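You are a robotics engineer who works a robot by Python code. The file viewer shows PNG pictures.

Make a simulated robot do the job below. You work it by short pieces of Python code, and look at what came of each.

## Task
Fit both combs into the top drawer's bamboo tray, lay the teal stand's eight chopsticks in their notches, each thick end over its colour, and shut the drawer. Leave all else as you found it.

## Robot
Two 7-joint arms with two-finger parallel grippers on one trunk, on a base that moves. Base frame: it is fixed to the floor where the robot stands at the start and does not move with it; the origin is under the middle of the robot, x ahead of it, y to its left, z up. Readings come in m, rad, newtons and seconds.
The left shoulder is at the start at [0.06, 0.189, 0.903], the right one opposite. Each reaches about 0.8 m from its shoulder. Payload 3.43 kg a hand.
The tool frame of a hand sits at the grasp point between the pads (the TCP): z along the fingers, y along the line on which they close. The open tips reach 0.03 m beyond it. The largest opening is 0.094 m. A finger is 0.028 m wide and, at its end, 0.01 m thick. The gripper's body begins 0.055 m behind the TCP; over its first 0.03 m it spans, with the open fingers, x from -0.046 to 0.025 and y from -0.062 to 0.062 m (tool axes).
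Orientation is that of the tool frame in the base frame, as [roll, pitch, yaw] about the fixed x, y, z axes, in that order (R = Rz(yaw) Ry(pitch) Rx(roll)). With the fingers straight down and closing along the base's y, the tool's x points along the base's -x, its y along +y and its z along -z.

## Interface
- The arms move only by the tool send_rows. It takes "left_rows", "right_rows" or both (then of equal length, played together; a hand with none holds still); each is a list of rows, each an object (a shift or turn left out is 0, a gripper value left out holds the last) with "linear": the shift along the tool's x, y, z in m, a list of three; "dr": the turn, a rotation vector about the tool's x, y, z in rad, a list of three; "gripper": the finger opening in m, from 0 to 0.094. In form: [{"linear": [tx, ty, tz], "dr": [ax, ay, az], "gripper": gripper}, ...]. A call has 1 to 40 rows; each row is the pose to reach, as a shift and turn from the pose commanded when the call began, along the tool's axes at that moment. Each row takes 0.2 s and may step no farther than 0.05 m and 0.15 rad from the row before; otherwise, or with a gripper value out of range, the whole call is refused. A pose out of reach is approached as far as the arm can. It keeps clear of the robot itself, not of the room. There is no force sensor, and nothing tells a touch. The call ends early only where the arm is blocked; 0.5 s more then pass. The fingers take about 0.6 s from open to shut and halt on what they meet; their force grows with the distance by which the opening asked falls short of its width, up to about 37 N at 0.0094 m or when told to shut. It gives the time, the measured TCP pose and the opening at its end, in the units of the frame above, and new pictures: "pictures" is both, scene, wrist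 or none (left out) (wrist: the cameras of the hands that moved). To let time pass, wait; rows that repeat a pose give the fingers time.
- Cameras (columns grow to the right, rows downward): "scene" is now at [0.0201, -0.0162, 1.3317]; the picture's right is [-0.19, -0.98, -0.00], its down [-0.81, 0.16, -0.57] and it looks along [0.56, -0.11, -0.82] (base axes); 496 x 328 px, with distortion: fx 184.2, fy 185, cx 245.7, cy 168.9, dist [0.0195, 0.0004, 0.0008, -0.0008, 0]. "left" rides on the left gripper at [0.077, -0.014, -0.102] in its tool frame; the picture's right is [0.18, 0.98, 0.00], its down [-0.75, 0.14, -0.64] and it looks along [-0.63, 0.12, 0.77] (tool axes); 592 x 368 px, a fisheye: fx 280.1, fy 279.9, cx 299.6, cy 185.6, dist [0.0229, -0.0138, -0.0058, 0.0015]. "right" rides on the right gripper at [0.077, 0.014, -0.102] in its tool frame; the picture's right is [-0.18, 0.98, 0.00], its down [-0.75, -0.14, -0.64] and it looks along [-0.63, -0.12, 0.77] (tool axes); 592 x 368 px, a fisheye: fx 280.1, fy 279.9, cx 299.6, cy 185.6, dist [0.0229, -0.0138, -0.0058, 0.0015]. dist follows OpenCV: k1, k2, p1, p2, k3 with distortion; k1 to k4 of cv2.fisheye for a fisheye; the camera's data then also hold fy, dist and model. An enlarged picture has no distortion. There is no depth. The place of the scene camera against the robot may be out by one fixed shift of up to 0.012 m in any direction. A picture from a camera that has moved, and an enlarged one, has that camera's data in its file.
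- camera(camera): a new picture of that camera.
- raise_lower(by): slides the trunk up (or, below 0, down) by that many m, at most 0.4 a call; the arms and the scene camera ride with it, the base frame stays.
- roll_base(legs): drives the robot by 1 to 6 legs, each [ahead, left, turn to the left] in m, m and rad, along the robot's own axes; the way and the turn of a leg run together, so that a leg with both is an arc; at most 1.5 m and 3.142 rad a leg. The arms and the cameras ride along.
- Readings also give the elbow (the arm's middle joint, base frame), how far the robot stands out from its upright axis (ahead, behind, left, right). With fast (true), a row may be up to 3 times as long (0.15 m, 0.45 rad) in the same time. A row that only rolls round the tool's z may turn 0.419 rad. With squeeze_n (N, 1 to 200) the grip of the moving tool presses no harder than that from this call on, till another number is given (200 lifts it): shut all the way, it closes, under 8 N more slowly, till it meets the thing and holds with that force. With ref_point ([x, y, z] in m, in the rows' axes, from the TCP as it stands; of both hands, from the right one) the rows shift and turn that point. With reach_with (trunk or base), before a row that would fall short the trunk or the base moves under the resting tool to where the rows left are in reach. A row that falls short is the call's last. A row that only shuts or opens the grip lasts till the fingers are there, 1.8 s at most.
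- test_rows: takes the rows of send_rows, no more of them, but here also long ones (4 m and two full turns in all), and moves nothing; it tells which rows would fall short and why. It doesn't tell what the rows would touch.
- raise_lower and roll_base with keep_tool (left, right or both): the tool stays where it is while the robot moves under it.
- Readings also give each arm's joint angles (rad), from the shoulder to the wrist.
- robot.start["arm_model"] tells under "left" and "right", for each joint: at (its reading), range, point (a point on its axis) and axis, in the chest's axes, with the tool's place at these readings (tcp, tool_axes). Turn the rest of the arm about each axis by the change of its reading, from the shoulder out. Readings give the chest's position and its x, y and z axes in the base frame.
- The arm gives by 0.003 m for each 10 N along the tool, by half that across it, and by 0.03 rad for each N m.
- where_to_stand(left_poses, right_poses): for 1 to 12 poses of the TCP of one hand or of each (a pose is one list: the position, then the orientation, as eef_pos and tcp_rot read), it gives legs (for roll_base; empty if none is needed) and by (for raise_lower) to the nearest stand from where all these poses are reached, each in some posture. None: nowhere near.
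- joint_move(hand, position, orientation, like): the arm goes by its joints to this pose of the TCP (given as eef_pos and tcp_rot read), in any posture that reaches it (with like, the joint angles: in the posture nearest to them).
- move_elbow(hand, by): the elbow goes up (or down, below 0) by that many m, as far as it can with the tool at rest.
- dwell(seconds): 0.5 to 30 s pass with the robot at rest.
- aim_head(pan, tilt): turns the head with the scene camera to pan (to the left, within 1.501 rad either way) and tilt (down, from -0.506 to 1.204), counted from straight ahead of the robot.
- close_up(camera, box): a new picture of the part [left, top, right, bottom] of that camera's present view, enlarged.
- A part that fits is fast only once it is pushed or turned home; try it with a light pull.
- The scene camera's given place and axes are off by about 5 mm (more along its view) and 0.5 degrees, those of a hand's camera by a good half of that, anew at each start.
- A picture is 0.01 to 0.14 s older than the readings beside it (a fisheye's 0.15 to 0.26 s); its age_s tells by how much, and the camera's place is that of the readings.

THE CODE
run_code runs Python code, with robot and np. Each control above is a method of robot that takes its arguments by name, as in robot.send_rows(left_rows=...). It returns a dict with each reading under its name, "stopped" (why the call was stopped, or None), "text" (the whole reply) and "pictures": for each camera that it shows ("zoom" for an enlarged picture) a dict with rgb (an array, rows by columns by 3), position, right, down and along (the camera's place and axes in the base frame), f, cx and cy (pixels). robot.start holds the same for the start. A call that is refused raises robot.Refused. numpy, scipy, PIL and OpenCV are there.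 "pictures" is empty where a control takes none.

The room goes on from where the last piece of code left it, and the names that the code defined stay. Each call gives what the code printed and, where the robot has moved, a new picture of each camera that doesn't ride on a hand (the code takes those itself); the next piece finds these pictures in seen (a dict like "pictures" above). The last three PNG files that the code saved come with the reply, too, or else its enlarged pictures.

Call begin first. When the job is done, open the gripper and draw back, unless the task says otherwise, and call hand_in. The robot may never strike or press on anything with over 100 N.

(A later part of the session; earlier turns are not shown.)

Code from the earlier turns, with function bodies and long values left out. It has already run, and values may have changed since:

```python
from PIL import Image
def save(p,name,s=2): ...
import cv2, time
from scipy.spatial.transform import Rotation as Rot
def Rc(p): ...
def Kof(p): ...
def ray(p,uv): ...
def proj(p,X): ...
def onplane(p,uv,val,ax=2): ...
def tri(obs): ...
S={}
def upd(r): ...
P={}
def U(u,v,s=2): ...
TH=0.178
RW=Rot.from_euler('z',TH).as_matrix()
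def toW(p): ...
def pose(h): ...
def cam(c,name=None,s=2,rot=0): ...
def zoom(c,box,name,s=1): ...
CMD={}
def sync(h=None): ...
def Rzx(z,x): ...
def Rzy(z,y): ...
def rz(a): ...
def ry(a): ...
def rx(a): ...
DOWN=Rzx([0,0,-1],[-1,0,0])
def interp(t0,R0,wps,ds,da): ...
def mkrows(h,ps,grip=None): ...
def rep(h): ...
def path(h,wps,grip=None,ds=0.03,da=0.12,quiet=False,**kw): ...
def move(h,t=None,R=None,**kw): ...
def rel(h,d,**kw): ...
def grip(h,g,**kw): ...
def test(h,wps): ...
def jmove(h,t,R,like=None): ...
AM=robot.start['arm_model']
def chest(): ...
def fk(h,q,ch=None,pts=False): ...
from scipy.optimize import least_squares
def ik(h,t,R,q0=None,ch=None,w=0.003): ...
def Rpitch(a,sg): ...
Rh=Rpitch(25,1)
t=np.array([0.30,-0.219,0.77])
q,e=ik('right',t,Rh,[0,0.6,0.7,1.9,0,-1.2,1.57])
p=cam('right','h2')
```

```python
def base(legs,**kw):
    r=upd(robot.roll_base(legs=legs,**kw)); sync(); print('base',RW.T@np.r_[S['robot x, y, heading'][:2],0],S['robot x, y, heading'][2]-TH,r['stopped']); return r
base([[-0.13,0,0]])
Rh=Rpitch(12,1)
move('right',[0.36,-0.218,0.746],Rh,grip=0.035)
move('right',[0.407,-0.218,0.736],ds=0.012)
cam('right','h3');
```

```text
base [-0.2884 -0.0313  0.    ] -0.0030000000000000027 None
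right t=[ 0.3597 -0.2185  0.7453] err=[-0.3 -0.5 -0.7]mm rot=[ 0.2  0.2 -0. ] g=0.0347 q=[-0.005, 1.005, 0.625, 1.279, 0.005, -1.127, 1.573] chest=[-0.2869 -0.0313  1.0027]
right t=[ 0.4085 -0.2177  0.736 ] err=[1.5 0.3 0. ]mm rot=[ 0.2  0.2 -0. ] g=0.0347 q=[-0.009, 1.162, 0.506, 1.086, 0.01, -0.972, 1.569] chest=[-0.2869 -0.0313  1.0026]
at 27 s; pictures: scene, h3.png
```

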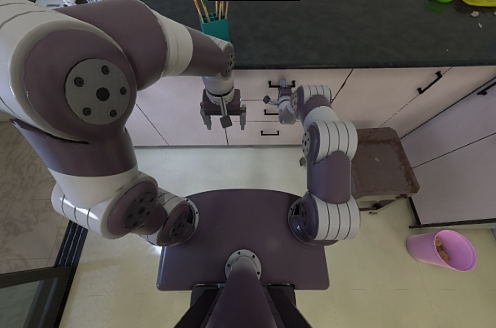

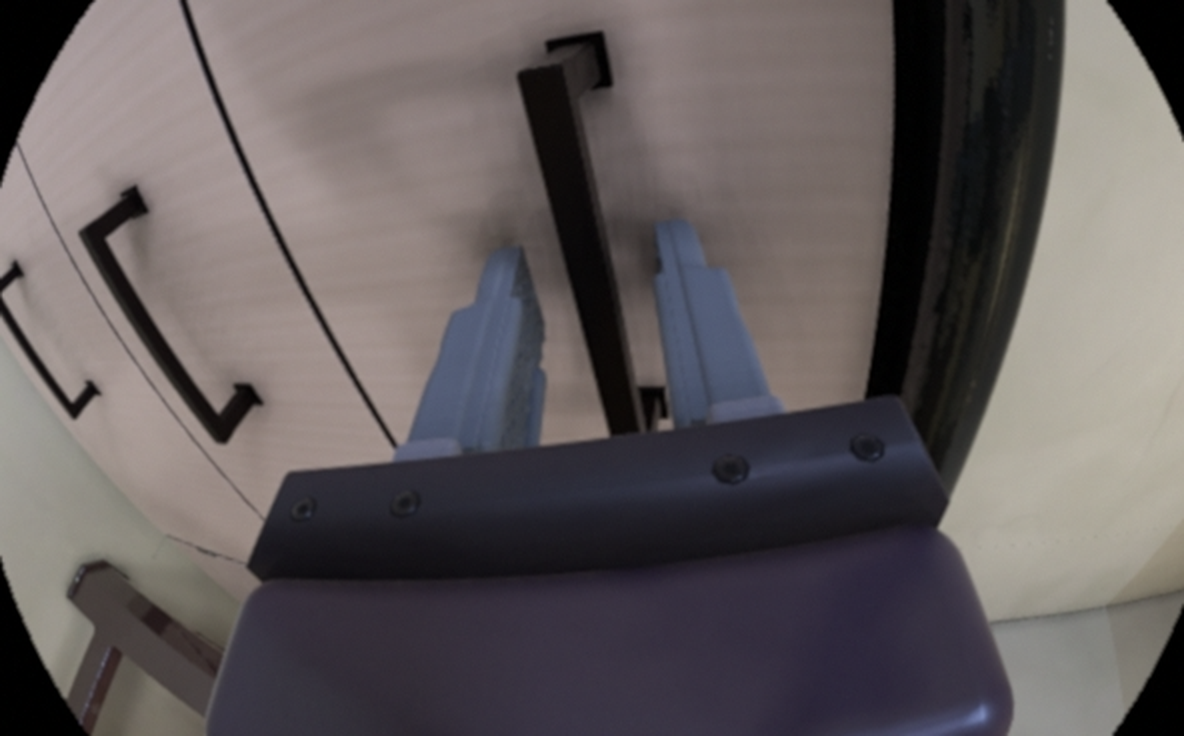

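```python
grip('right',0.0,squeeze_n=30)
rel('right',[-0.03,0,0],ds=0.006)
rel('right',[-0.09,0,0],ds=0.012)
rel('right',[-0.09,0,0],ds=0.012)
cam('right','h4');
```

```text
right grip 0.011 None
right t=[ 0.3781 -0.2176  0.7373] err=[1.1 0.4 1.3]mm rot=[-0.1 -0.4 -0. ] g=0.011 q=[-0.007, 1.084, 0.585, 1.185, 0.009, -1.08, 1.566] chest=[-0.2873 -0.0311  1.0027]
right t=[ 0.2877 -0.2186  0.737 ] err=[ 0.7 -0.6  1. ]mm rot=[-0.1 -0.5 -0. ] g=0.011 q=[-0.007, 0.902, 0.789, 1.443, 0.009, -1.363, 1.567] chest=[-0.2875 -0.0328  1.0031]
right t=[ 0.1988 -0.2194  0.7369] err=[ 1.8 -1.4  0.9]mm rot=[-0.3 -0.5 -0.2] g=0.011 q=[-0.012, 0.799, 0.974, 1.634, 0.016, -1.637, 1.571] chest=[-0.2873 -0.0325  1.0028]
at 33 s; pictures: scene, h4.png
```

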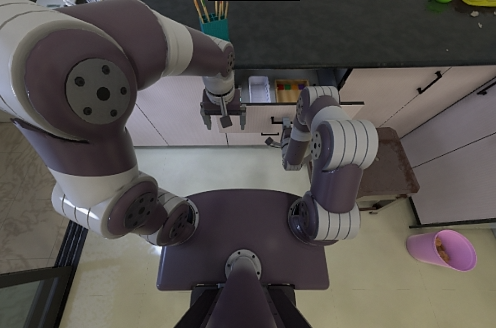

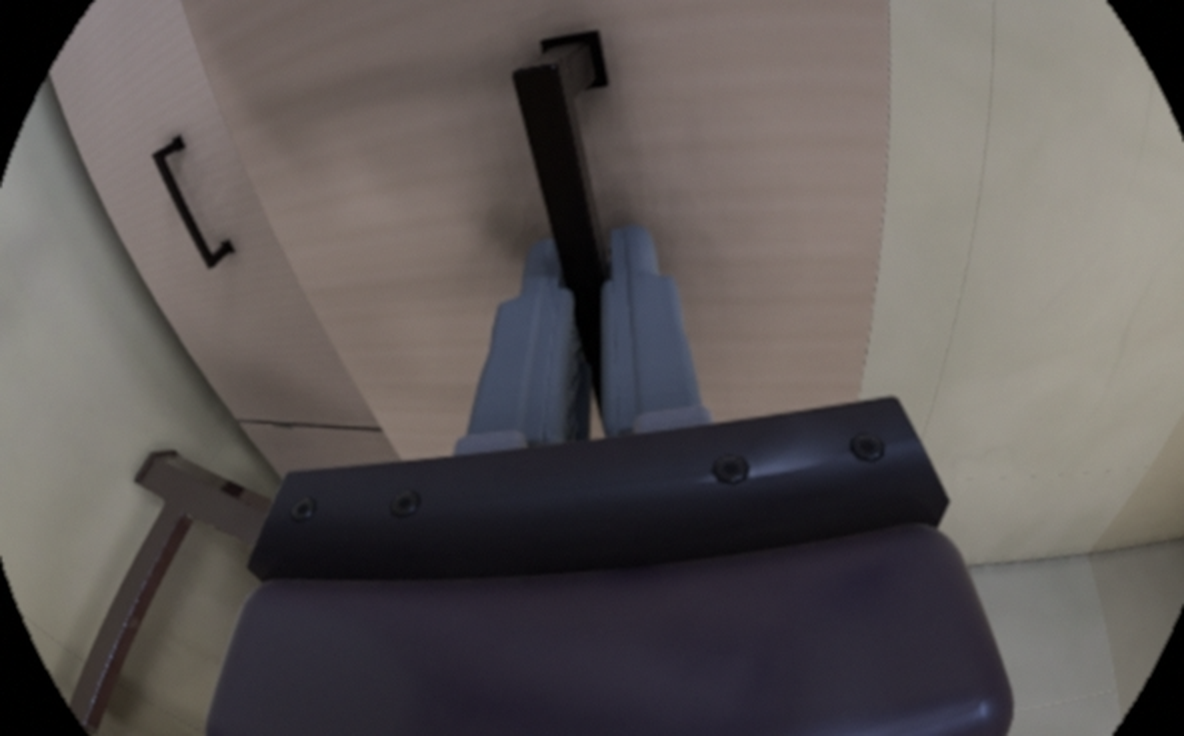

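```python
rel('right',[0,-0.0015,0.0005])
for i in range(4):
    rel('right',[-0.02,-0.0002,0],ds=0.007)
    e=pose('right')[0]-CMD['right'][0]
    if e[0]>0.004: break
cam('right','h5'); zoom('scene',[190,50,380,150],'z2',2);
```

```text
right t=[ 0.1988 -0.2194  0.7369] err=[1.8 0.1 0.4]mm rot=[-0.3 -0.5 -0.1] g=0.011 q=[-0.007, 0.798, 0.974, 1.635, 0.01, -1.637, 1.571] chest=[-0.2877 -0.0326  1.004 ]
right t=[ 0.1788 -0.2218  0.7364] err=[ 1.8 -2.1 -0.1]mm rot=[-0.3 -0.6 -0.1] g=0.011 q=[-0.007, 0.789, 1.012, 1.665, 0.009, -1.696, 1.571] chest=[-0.2879 -0.0326  1.0041]
right t=[ 0.1595 -0.2207  0.7378] err=[ 2.5 -0.8  1.3]mm rot=[-0.3 -0.6 -0.1] g=0.011 q=[-0.005, 0.778, 1.056, 1.695, 0.009, -1.759, 1.571] chest=[-0.288  -0.0326  1.0041]
right t=[ 0.1381 -0.2221  0.7376] err=[ 1.1 -2.   1.1]mm rot=[-0.3 -0.5 -0.1] g=0.011 q=[-0.005, 0.775, 1.1, 1.721, 0.009, -1.824, 1.571] chest=[-0.2881 -0.0327  1.0041]
right t=[ 0.1185 -0.2214  0.7375] err=[ 1.5 -1.1  1. ]mm rot=[-0.2 -0.6  0. ] g=0.011 q=[0.0, 0.766, 1.157, 1.73, 0.002, -1.883, 1.569] chest=[-0.2873 -0.033   1.004 ]
at 37 s; pictures: scene, h5.png, z2.png
```

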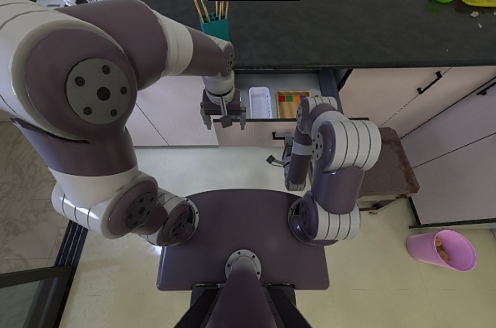

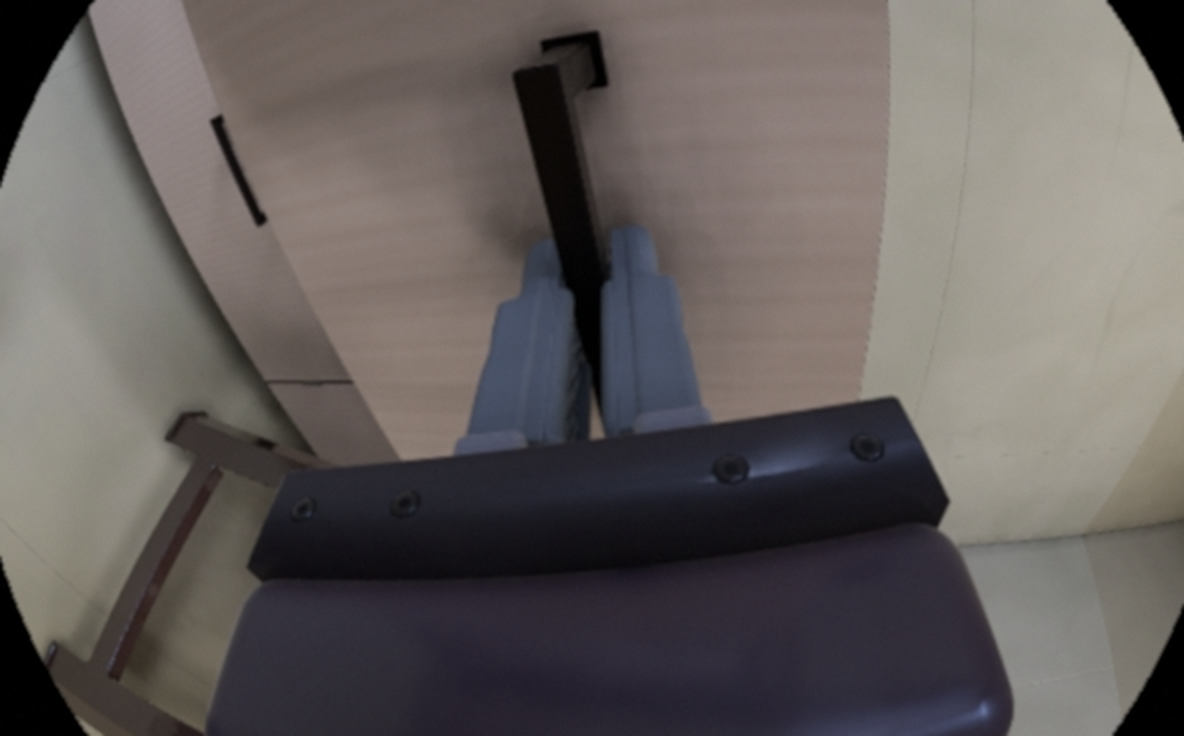

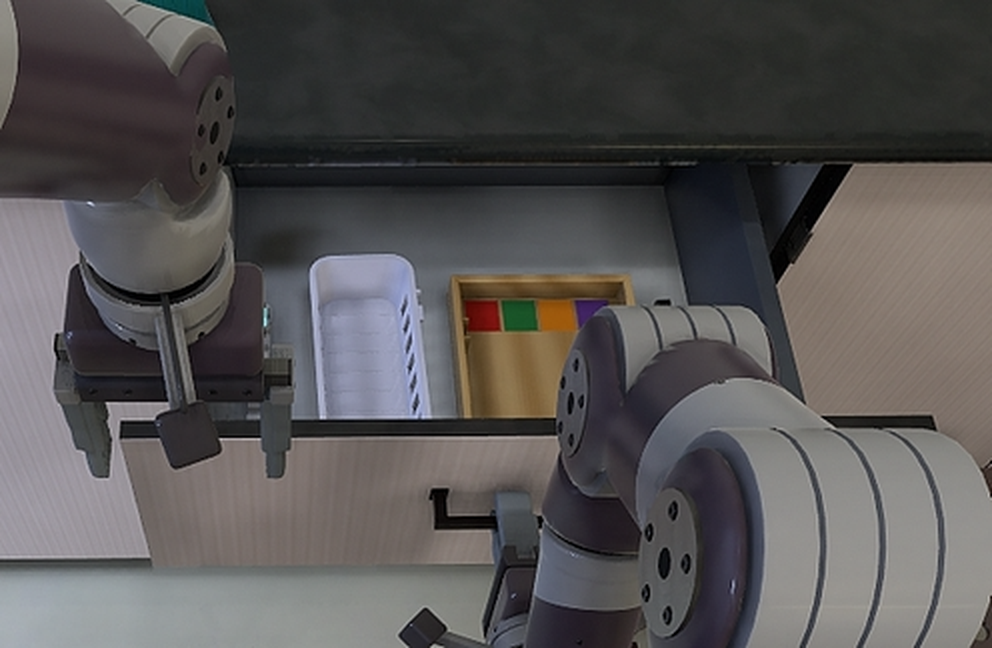

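```python
print(onplane(P['z2'],[U(450,276),U(632,276)],0.68))
c0=CMD['right']
base([[-0.13,0,0]],keep_tool='right'); print(CMD['right'][0]-c0[0]); rep('right')
for i in range(8):
    rel('right',[-0.015,-0.0002,0],ds=0.005)
    e=pose('right')[0]-CMD['right'][0]
    if e[0]>0.004: break
cam('right','h5'); zoom('scene',[190,30,380,150],'z2',2);
```

```text
[[ 0.4272 -0.1871  0.68  ]
 [ 0.4269 -0.3647  0.68  ]]
base [-0.4169 -0.0294  0.    ] 0.0010000000000000009 None
[ 0.0012 -0.0013  0.0015]
right t=[ 0.1182 -0.2216  0.738 ] err=[0. 0. 0.]mm rot=[0. 0. 0.] g=0.011 q=[0.002, 0.831, 0.902, 1.51, -0.002, -1.473, 1.567] chest=[-0.4169 -0.0331  1.004 ]
right t=[ 0.1055 -0.2213  0.7342] err=[ 2.3  0.6 -3.8]mm rot=[-0.1 -0.1  0. ] g=0.011 q=[0.002, 0.815, 0.934, 1.539, -0.002, -1.522, 1.567] chest=[-0.416  -0.0324  1.0026]
right t=[ 0.0897 -0.2221  0.7366] err=[ 1.5 -0.1 -1.4]mm rot=[-0.1 -0.1  0. ] g=0.011 q=[0.003, 0.799, 0.965, 1.569, -0.003, -1.571, 1.567] chest=[-0.4158 -0.0324  1.0025]
right t=[ 0.0751 -0.2211  0.7374] err=[ 1.9  1.1 -0.6]mm rot=[-0.1 -0.1  0. ] g=0.011 q=[0.003, 0.787, 0.997, 1.597, -0.005, -1.616, 1.567] chest=[-0.416  -0.0324  1.0025]
right t=[ 0.0607 -0.2221  0.7372] err=[ 2.5  0.4 -0.8]mm rot=[-0.1 -0.1  0. ] g=0.011 q=[0.005, 0.777, 1.026, 1.621, -0.005, -1.658, 1.567] chest=[-0.4161 -0.0323  1.0026]
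right t=[ 0.0442 -0.222   0.7369] err=[ 1.   0.6 -1.1]mm rot=[-0.1 -0.1  0. ] g=0.011 q=[0.007, 0.768, 1.058, 1.648, -0.007, -1.707, 1.566] chest=[-0.4162 -0.0324  1.0025]
right t=[ 0.0306 -0.2227  0.7372] err=[ 2.4  0.1 -0.8]mm rot=[-0.1 -0.1  0. ] g=0.011 q=[0.009, 0.761, 1.089, 1.669, -0.009, -1.752, 1.566] chest=[-0.416  -0.0324  1.0025]
right t=[ 0.0141 -0.2229  0.736 ] err=[ 0.8  0.1 -2. ]mm rot=[ 0.1 -0.2  0. ] g=0.011 q=[0.01, 0.759, 1.122, 1.686, -0.01, -1.803, 1.564] chest=[-0.4164 -0.0323  1.0026]
right t=[ 0.0002 -0.2226  0.7366] err=[ 2.   0.6 -1.4]mm rot=[ 0.1 -0.2  0. ] g=0.011 q=[0.012, 0.757, 1.154, 1.702, -0.012, -1.848, 1.562] chest=[-0.4164 -0.0323  1.0026]
at 50 s; pictures: scene, h5.png, z2.png
```

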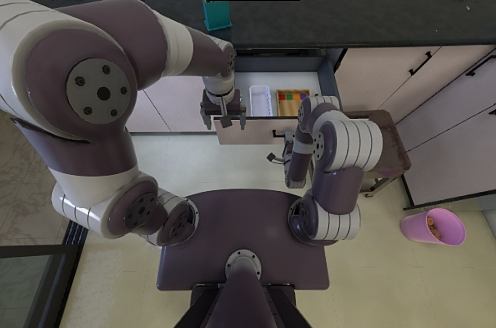

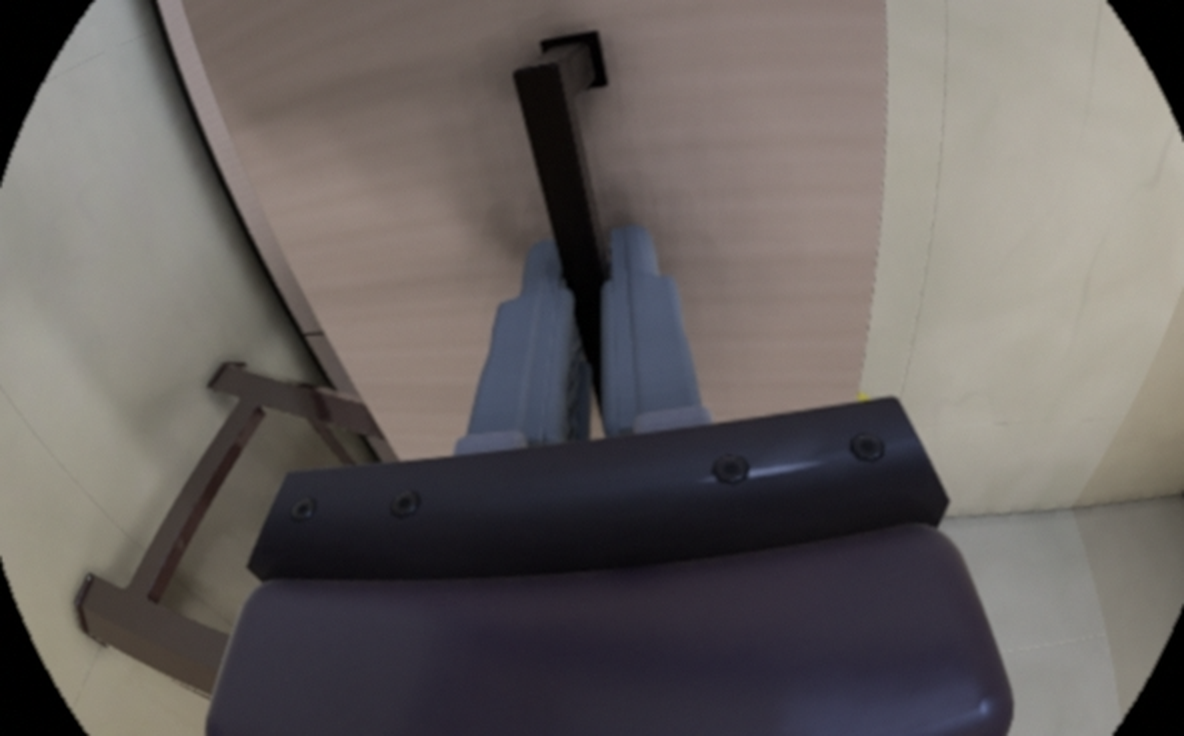

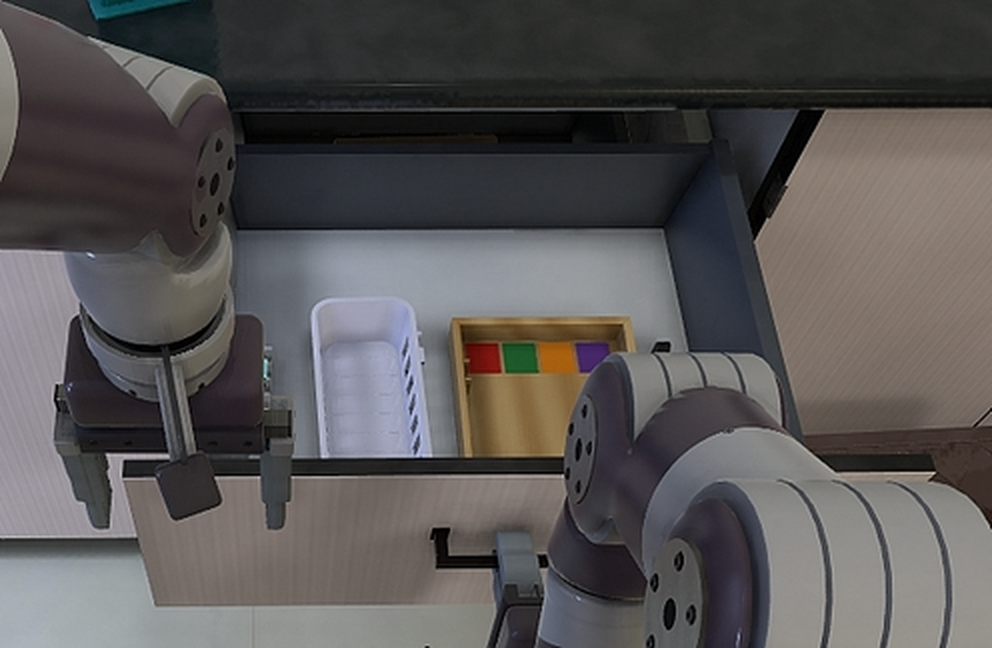

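```python
grip('right',0.04)
move('right',[-0.045,-0.222,0.748],Rpitch(22,1),ds=0.015)
move('right',[-0.05,-0.222,0.9],Rpitch(35,1))
r=upd(robot.raise_lower(by=0.12)); sync()
t=np.array([0.0,-0.33,1.05]); q,e=ik('right',t,DOWN,[0.2,0.3,0.3,1.9,0,0.6,0]); print(q,e)
jmove('right',t,DOWN,q)
move('left',[-0.02,0.2,1.1])
base([[0.15,-0.1,0]])
zoom('scene',[160,30,350,180],'z2',2); cam('right','d1');
```

```text
right grip 0.0403 None
right t=[-0.0288 -0.2221  0.7426] err=[16.2 -0.1 -5.4]mm rot=[-0.2 -4.2  0.1] g=0.0403 q=[0.009, 0.658, 1.166, 1.852, -0.009, -1.798, 1.564] chest=[-0.4164 -0.0325  1.0025]
right t=[-0.0288 -0.2218  0.7424] err=[  21.2    0.2 -157.6]mm rot=[ -0.1 -17.3   0.1] g=0.0403 q=[0.007, 0.66, 1.166, 1.852, -0.007, -1.798, 1.566] chest=[-0.4164 -0.0324  1.0025]
[ 0.2968  0.2709  0.1963  1.8067  0.      0.8673 -0.2966] 2.5938864080899634e-05
right t=[ 0.001  -0.3289  1.0492] err=[ 1.   1.1 -0.8]mm rot=[ 0.1  0.1 -0.1] g=0.0403 q=[0.297, 0.258, 0.209, 1.801, 0.002, 0.873, -0.295] chest=[-0.417  -0.0327  1.1238]
left t=[-0.0203  0.1994  1.098 ] err=[-0.3 -0.6 -2. ]mm rot=[-0.1 -0.1  0. ] g=0.0938 q=[0.126, 0.113, 0.175, 1.892, 0.002, 0.96, -0.127] chest=[-0.416  -0.0326  1.1313]
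base [-0.2683 -0.1325  0.    ] 0.0 None
at 62 s; pictures: scene, z2.png, d1.png
```

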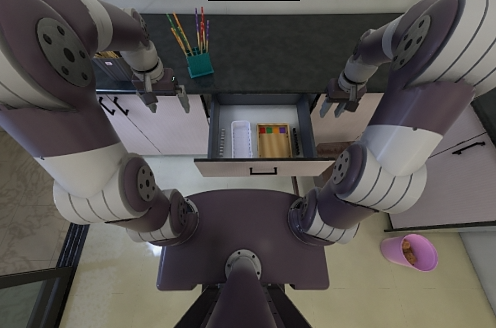

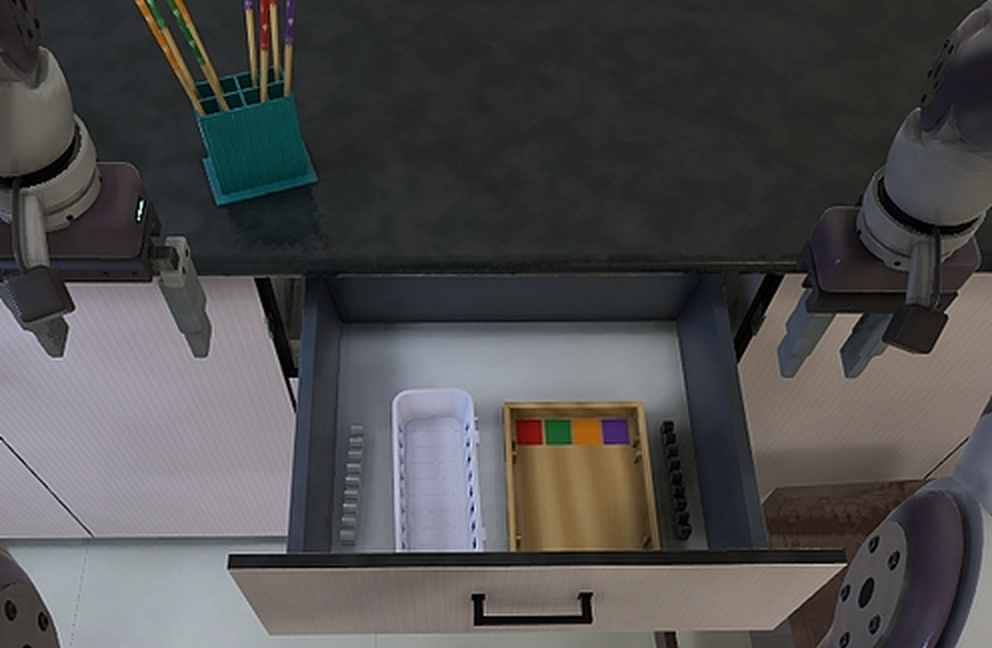

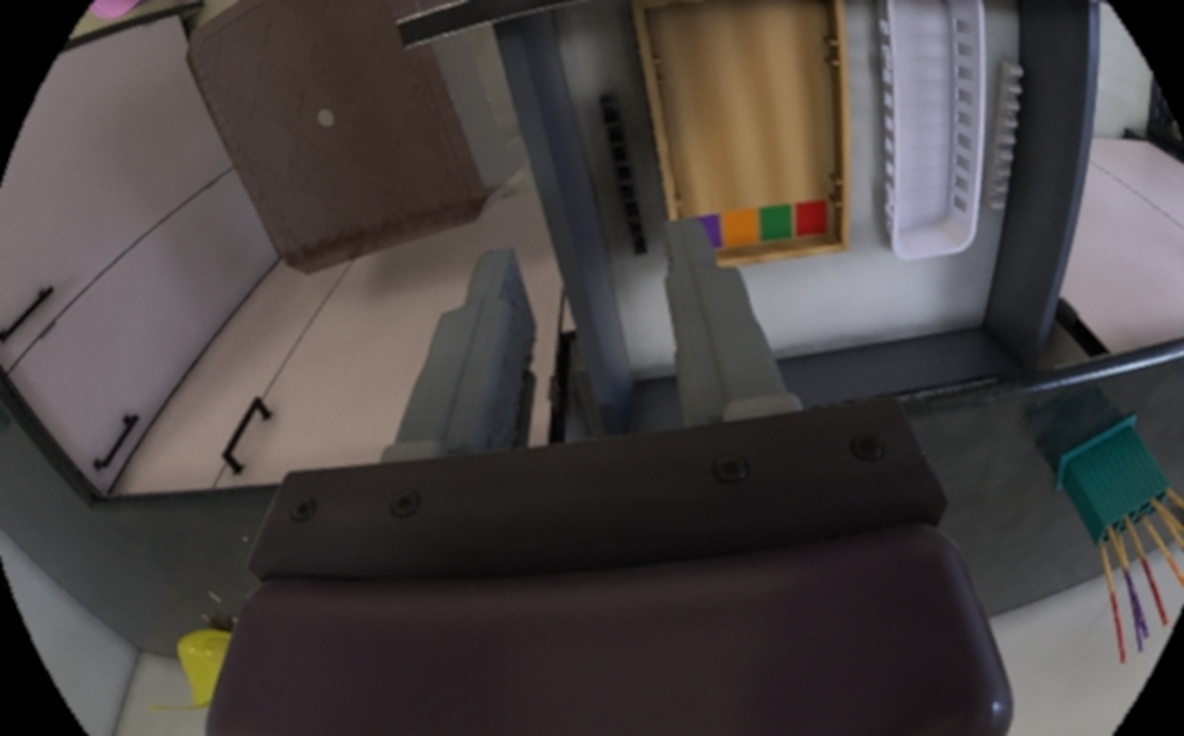

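```python
def path(h,wps,grip=None,ds=0.03,da=0.12,quiet=False,tol=0.008,**kw):
    ps=interp(*CMD[h],wps,ds,da)
    while ps:
        n=0
        for t,R in ps[:40]:
            if n>0 and Rot.from_matrix(CMD[h][1].T@R).magnitude()>2.6: break
            n+=1
        ch,ps=ps[:n],ps[n:]
        r=upd(robot.send_rows(**{h+'_rows':mkrows(h,ch,grip)},**kw))
        CMD[h]=ch[-1]
        t,R=pose(h)
        if r['stopped'] or np.linalg.norm(t-CMD[h][0])>tol or Rot.from_matrix(R@CMD[h][1].T).magnitude()>0.05:
            print('SHORT/STOPPED',r['stopped']); print([l for l in r['text'].split('\n') if 'row' in l or 'short' in l]); rep(h); sync(h); raise RuntimeError('stopped')
    if not quiet: rep(h)
    return r
def lift(by):
    r=upd(robot.raise_lower(by=by)); sync(); print('chest',chest()[0],r['stopped']); return r
base([[0.08,-0.04,0]])
move('right',[0.18,-0.28,0.92],grip=0.094)
zoom('scene',[200,120,300,190],'z2',2); p=cam('right','d1');
zoom('right',[200,0,430,200],'d1z',2);
```

```text
base [-0.1879 -0.1721  0.    ] 0.0020000000000000018 None
right t=[ 0.1813 -0.2796  0.919 ] err=[ 1.3  0.4 -1. ]mm rot=[-0.1  0.2  0. ] g=0.094 q=[-0.248, 0.318, 0.501, 1.946, 0.003, 0.379, 0.25] chest=[-0.188  -0.1704  1.1301]
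at 66 s; pictures: scene, z2.png, d1.png, d1z.png
```

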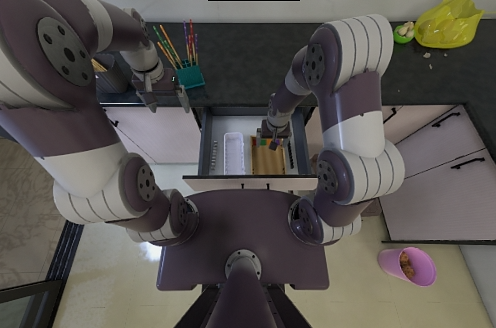

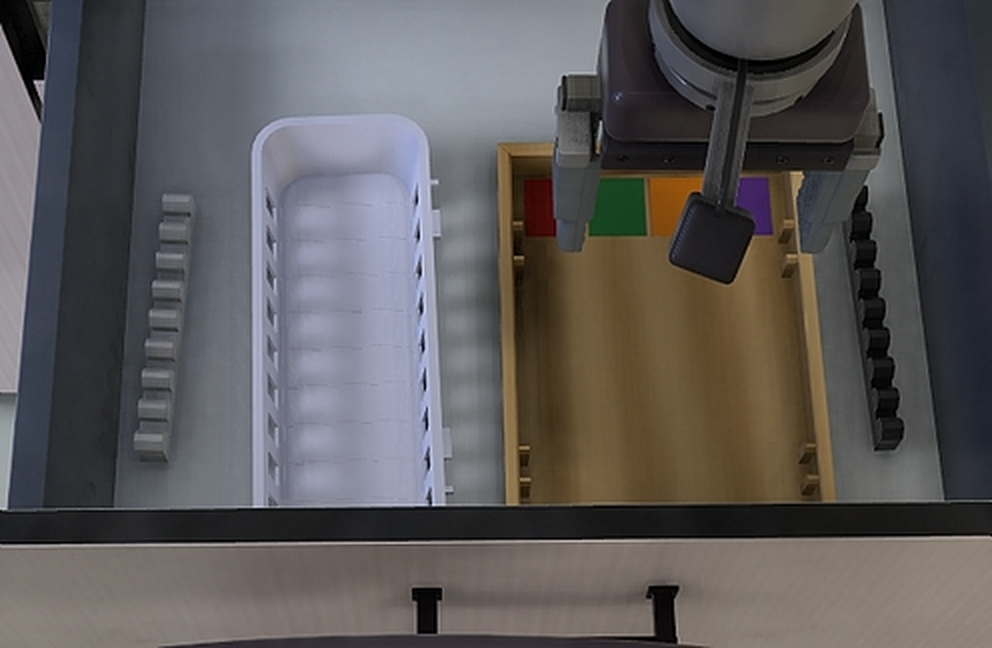

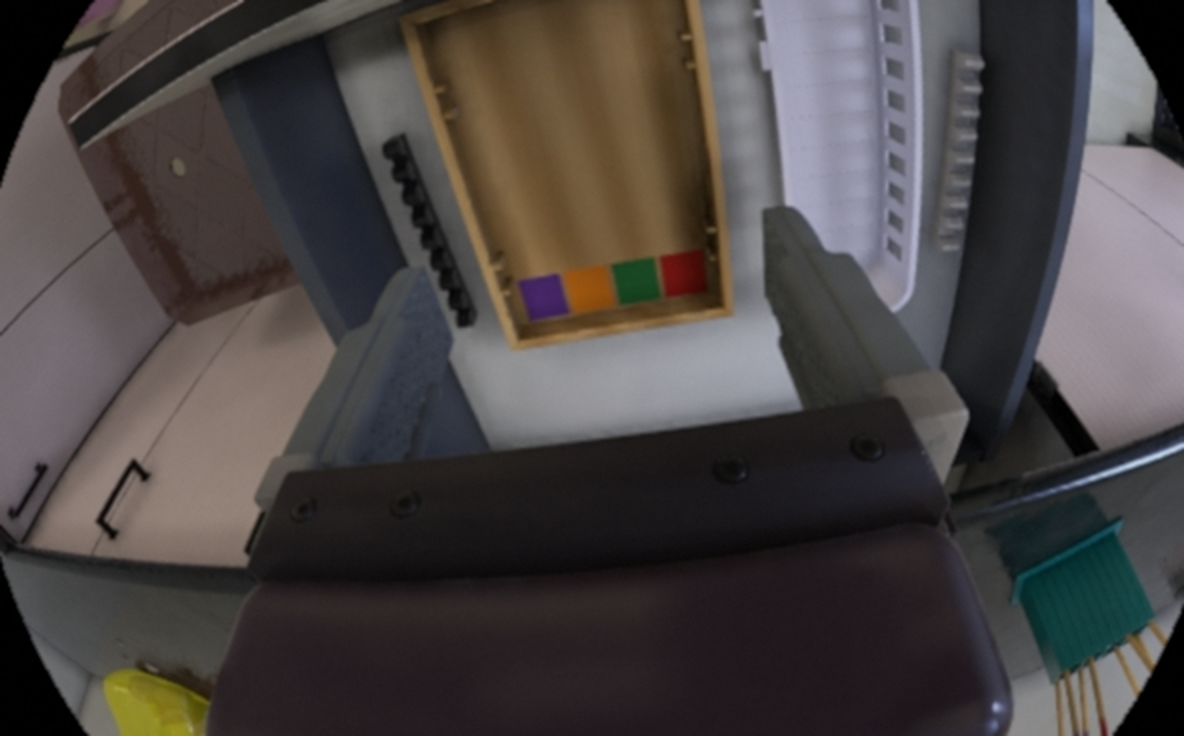

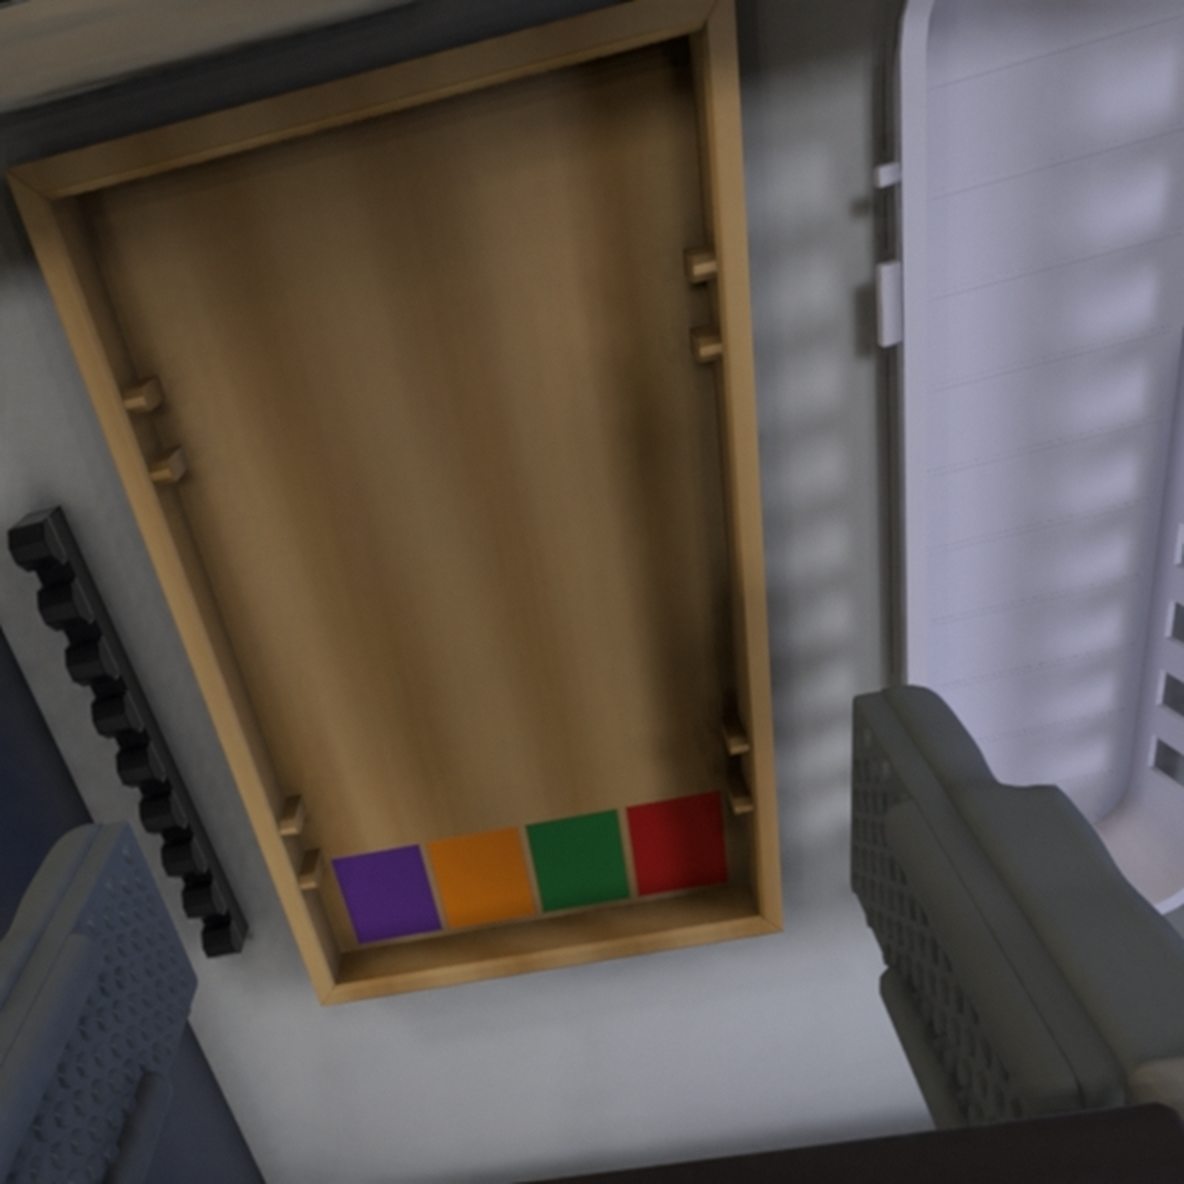

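```python
MOUNT={}
for h,sg in(('left',1),('right',-1)):
    Rm=np.array([[sg*0.1843,0.9829,0],[-0.7535,sg*0.1413,-0.642],[-0.631,sg*0.1183,0.7667]]).T
    u,_,vt=np.linalg.svd(Rm); MOUNT[h]=(np.array([0.077,-sg*0.014,-0.102]),u@vt)
def nomcam(h,tR=None):
    t,R=tR or pose(h); m,Rm=MOUNT[h]; RR=R@Rm
    return dict(position=t+R@m,right=RR[:,0],down=RR[:,1],along=RR[:,2],f=280.1,fy=279.9,cx=299.6,cy=185.6,dist=np.array([0.0229,-0.0138,-0.0058,0.0015]),model='fisheye')
def look(h,Xs,name,s=1,pad=10,minw=90):
    if h=='scene': c=cam('scene'); Wd,Ht=496,328
    else: c=nomcam(h); Wd,Ht=592,368
    uv=proj(c,np.array(Xs).reshape(-1,3)).reshape(-1,2); lo=uv.min(0)-pad; hi=uv.max(0)+pad
    ce=(lo+hi)/2; hw=np.maximum((hi-lo)/2,minw/2)
    box=[max(0,ce[0]-hw[0]),max(0,ce[1]-hw[1]),min(Wd,ce[0]+hw[0]),min(Ht,ce[1]+hw[1])]
    return zoom(h,box,name,s)
def mosaic(names,out,cols=3,w=500):
    ims=[Image.fromarray(P[n]['rgb']) if isinstance(n,str) else n for n in names]
    ims=[im.resize((w,int(im.height*w/im.width)),Image.LANCZOS) for im in ims]
    H=max(im.height for im in ims); rows=(len(ims)+cols-1)//cols
    M=Image.new('RGB',(cols*w,rows*H))
    for i,im in enumerate(ims): M.paste(im,((i%cols)*w,(i//cols)*H))
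    M.save(out)
print(tri([(P['z2'],U(525,180)),(P['d1z'],U(727,884))]))
print(tri([(P['z2'],U(498,143)),(P['d1z'],U(783,932))]))
print(tri([(P['z2'],U(772,235)),(P['d1z'],U(331,859))]))
PT=[[0.27,-0.19,0.645],[0.27,-0.36,0.645],[0.31,-0.19,0.645],[0.31,-0.36,0.645]]
cal=[]
for i,(t,R) in enumerate([([0.22,-0.28,0.86],DOWN),([0.26,-0.28,0.77],DOWN),([0.25,-0.24,0.86],rz(50)@DOWN),([0.25,-0.33,0.86],rz(-50)@DOWN),([0.2,-0.28,0.86],ry(-15)@DOWN)]):
    move('right',t,R); robot.dwell(seconds=0.5); look('right',PT,f'cr{i}'); cal.append(f'cr{i}')
mosaic(cal,'m.png')
```

```text
(array([ 0.3739, -0.2154,  0.5969]), [array([ 1.7, -5.2]), array([ 1.5, -7.9])])
(array([ 0.3782, -0.198 ,  0.633 ]), [array([ 2.2, -4.9]), array([ 2.4, -7.7])])
(array([ 0.2164, -0.3224,  0.8107]), [array([ 0.1, -4.8]), array([ -2.1, -10.8])])
right t=[ 0.2219 -0.28    0.861 ] err=[ 1.9 -0.   1. ]mm rot=[-0.1  0.1 -0.1] g=0.094 q=[-0.218, 0.553, 0.517, 1.744, -0.002, 0.33, 0.223] chest=[-0.1878 -0.1703  1.1301]
right t=[ 0.2624 -0.2801  0.7703] err=[ 2.4 -0.1  0.3]mm rot=[-0.1  0.2 -0.1] g=0.094 q=[-0.194, 0.888, 0.503, 1.452, -0.002, 0.3, 0.199] chest=[-0.188  -0.1695  1.1287]
right t=[ 0.2528 -0.2383  0.8618] err=[2.8 1.7 1.8]mm rot=[-0.2 -0.1  0.1] g=0.094 q=[-0.304, 0.646, 0.461, 1.595, -0.01, 0.44, -0.559] chest=[-0.1886 -0.1698  1.1301]
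right t=[ 0.2525 -0.3319  0.8609] err=[ 2.5 -1.9  0.9]mm rot=[-0.2  0.3  0. ] g=0.094 q=[-0.072, 0.595, 0.503, 1.649, -0.003, 0.394, 0.951] chest=[-0.1886 -0.1703  1.1301]
right t=[ 0.2029 -0.2797  0.86  ] err=[2.9 0.3 0. ]mm rot=[-0.3 -0.2 -0.1] g=0.094 q=[-0.278, 0.042, 1.225, 1.548, -0.836, 0.105, 1.105] chest=[-0.1897 -0.1677  1.1303]
at 79 s; pictures: scene, cr3.png, cr4.png, m.png
```

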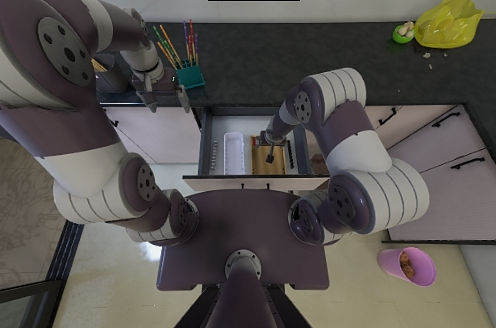

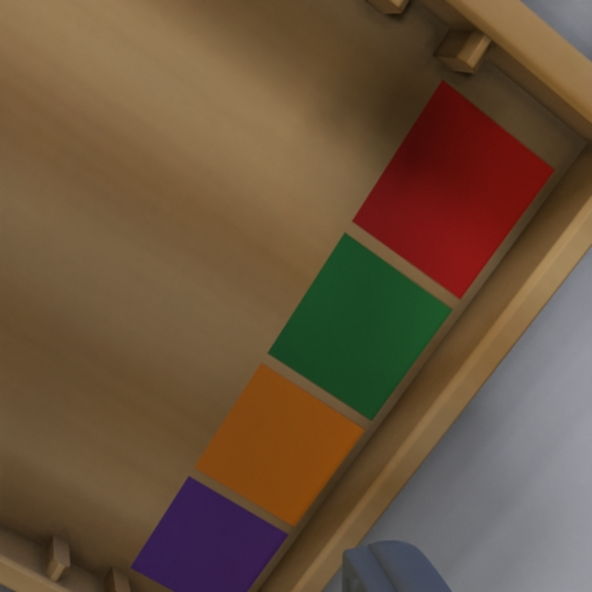

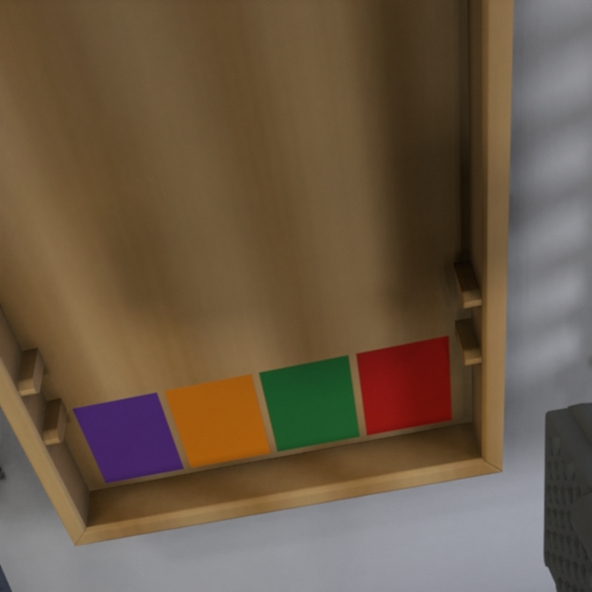

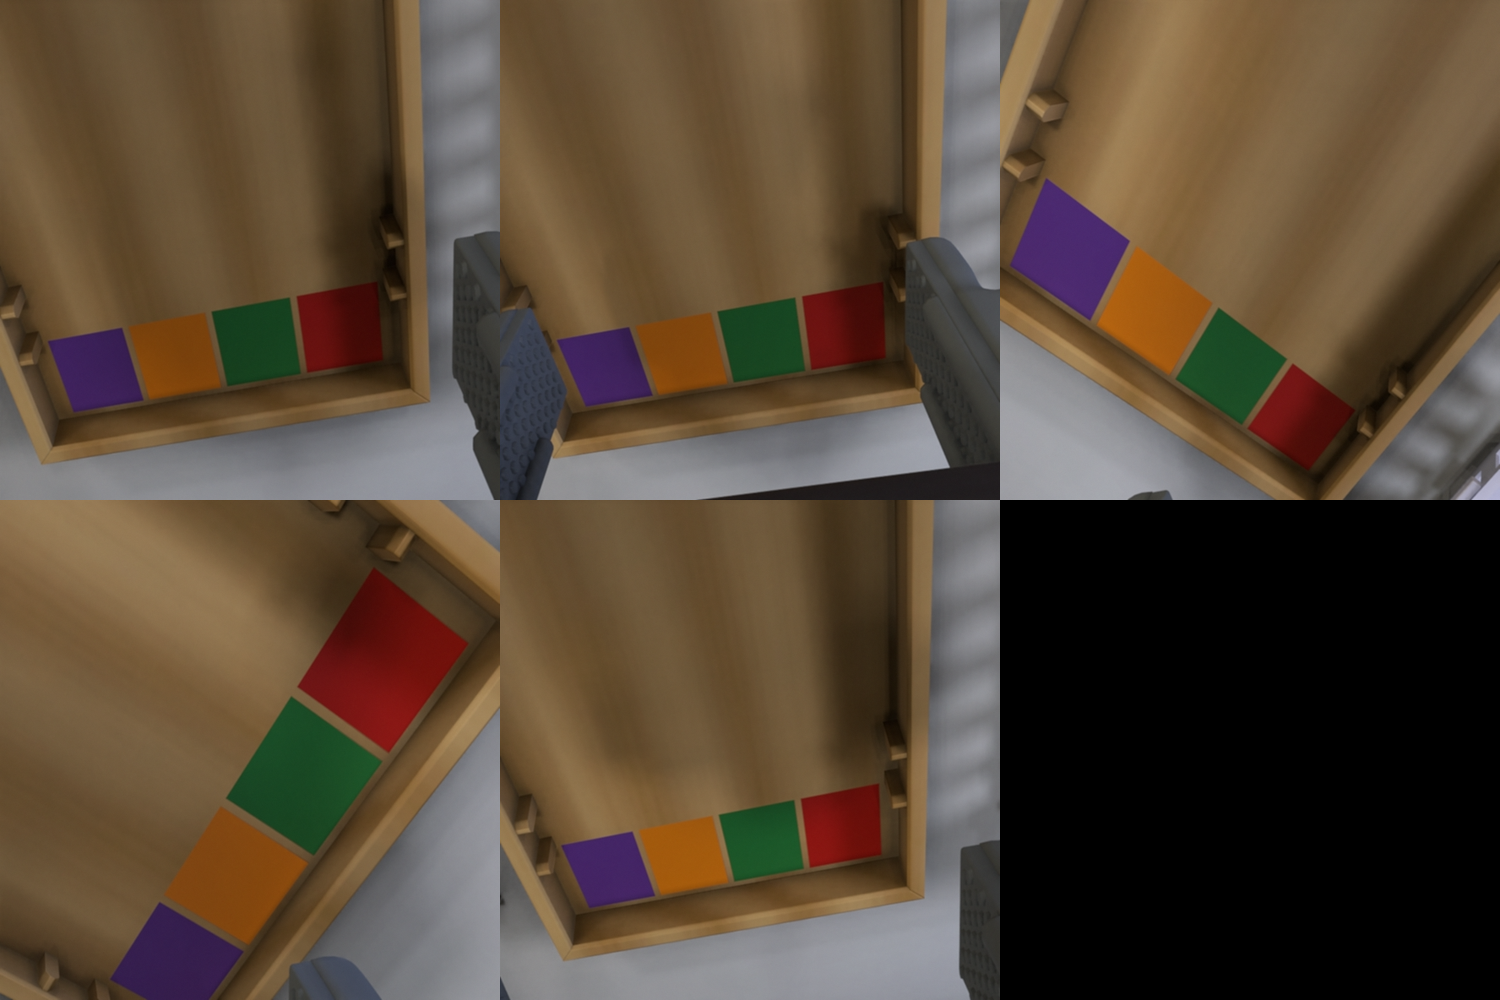

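```python
def colmask(rgb,c):
    f=rgb.astype(float)+1; R_,G_,B_=f[...,0],f[...,1],f[...,2]
    if c=='red': return (R_/G_>2.6)&(R_/B_>2.6)&(R_>35)
    if c=='green': return (G_/R_>1.35)&(G_/B_>1.25)&(G_>25)
    if c=='purple': return (B_/G_>1.45)&(R_/G_>1.25)&(B_>35)
def quad(rgb,c):
    m=colmask(rgb,c).astype(np.uint8); m=cv2.morphologyEx(m,cv2.MORPH_OPEN,np.ones((3,3),np.uint8))
    cs,_=cv2.findContours(m,cv2.RETR_EXTERNAL,cv2.CHAIN_APPROX_NONE)
    if not cs: return None
    c_=max(cs,key=cv2.contourArea)
    if cv2.contourArea(c_)<400: return None
    a=cv2.approxPolyDP(c_,0.02*cv2.arcLength(c_,True),True).reshape(-1,2).astype(float)
    pts=c_.reshape(-1,2).astype(float)
    if len(a)!=4 or pts.min()<1 or pts[:,0].max()>m.shape[1]-2 or pts[:,1].max()>m.shape[0]-2: return None
    L=[]
    for i in range(4):
        p0,p1=a[i],a[(i+1)%4]; d=p1-p0; l=np.linalg.norm(d); d/=l; n=np.array([-d[1],d[0]])
        s=(pts-p0)@d; k=(s>0.12*l)&(s<0.88*l)&(abs((pts-p0)@n)<4)
        q=pts[k]; mu=q.mean(0); v=np.linalg.svd(q-mu)[2]; 
        if np.std((q-mu)@v[1])>0.8: return None
        L.append((v[1],v[1]@mu))
    return np.array([np.linalg.solve([L[i-1][0],L[i][0]],[L[i-1][1],L[i][1]]) for i in range(4)])
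def patchobs(n,z=0.645):
    p=P[n]; o={}
    for c in('red','green','purple'):
        q=quad(p['rgb'],c)
        if q is None: continue
        X=onplane(p,q,z); d=X-X.mean(0)
        for uv,e in zip(q,d): o[(c,int(e[0]>0),int(e[1]>0))]=uv
    return o
OBS={n:patchobs(n) for n in cal+['d1z']}
for key in sorted(OBS['cr0']):
    X,res=tri([(P[n],OBS[n][key]) for n in OBS if key in OBS[n]]); print(key,X,np.array(res).ravel())
for n in OBS: 
    t,R=P[n]['tcp']; print(n,P[n]['f'],R.T@(P[n]['position']-t),np.degrees(Rot.from_matrix(R.T@Rc(P[n])@MOUNT['right'][1].T).as_rotvec()))
```

```text
('green', 0, 0) [ 0.3101 -0.2939  0.6453] [ 2.9  0.4 -1.1  1.6 -2.7 -2.4  1.7 -2.5  1.4  1.6 -1.1 -1.8]
('green', 0, 1) [ 0.3097 -0.2609  0.6455] [ 2.5  0.6 -0.4  1.5 -2.6 -2.8  0.7 -0.8  0.9  1.7 -0.  -1.9]
('green', 1, 0) [ 0.3491 -0.2937  0.6434] [ 2.5 -0.2 -0.7  1.8 -2.9 -2.5  1.4 -2.4  1.3  0.3 -0.9 -0.8]
('green', 1, 1) [ 0.3484 -0.2604  0.6441] [ 2.1  0.1 -0.2  1.9 -2.9 -2.5  0.4 -1.2  0.9  0.4 -0.  -1.1]
('purple', 0, 0) [ 0.3119 -0.3687  0.6429] [ 3.3 -0.1 -2.   1.7 -4.5 -2.2  2.2  0.4 -0.2 -1.8]
('purple', 0, 1) [ 0.3114 -0.335   0.6437] [ 3.   0.2 -1.8  1.7 -4.4 -2.7  1.7  1.   0.4 -2.1]
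('purple', 1, 0) [ 0.351  -0.3686  0.642 ] [ 3.  -0.4 -1.4  1.7 -4.2 -2.1  1.9 -0.2 -0.3 -1.3]
('purple', 1, 1) [ 0.35   -0.3349  0.6425] [ 2.4 -0.3 -1.3  1.8 -4.2 -2.9  1.5 -0.1  0.6 -1.1]
('red', 0, 0) [ 0.3097 -0.257   0.6456] [ 2.7  0.6  0.   1.4 -2.3 -2.5  2.2 -2.7  1.1  1.7 -1.4 -1.7]
('red', 0, 1) [ 0.3093 -0.2235  0.6451] [ 2.2  0.9  1.1  1.2 -2.1 -2.5  1.4 -1.3  0.8  1.3 -0.9 -1.6]
('red', 1, 0) [ 0.3485 -0.2566  0.6435] [ 2.4 -0.   0.1  1.6 -2.5 -2.1  1.4 -2.8  1.1  0.2 -1.1 -0.6]
('red', 1, 1) [ 0.3483 -0.223   0.6442] [ 2.1  0.2  0.5  1.7 -2.3 -2.2  1.1 -1.   0.6  0.7 -0.4 -1.3]
cr0 958.0 [ 0.0762  0.013  -0.1017] [-0.0844  0.0201 -0.0163]
cr1 702.6 [ 0.0765  0.0125 -0.1018] [-0.126  -0.0323  0.083 ]
cr2 851.1 [ 0.0774  0.0138 -0.1012] [-0.0643  0.0936  0.2108]
cr3 1011.8 [ 0.0774  0.0151 -0.1023] [-0.1821  0.0168  0.0183]
cr4 900.1 [ 0.078   0.0139 -0.1024] [-0.0166  0.0518  0.157 ]
d1z 572.4 [ 0.0754  0.0151 -0.1036] [-0.0316  0.062   0.0313]
at 79 s; pictures: none, as the robot has not moved
```

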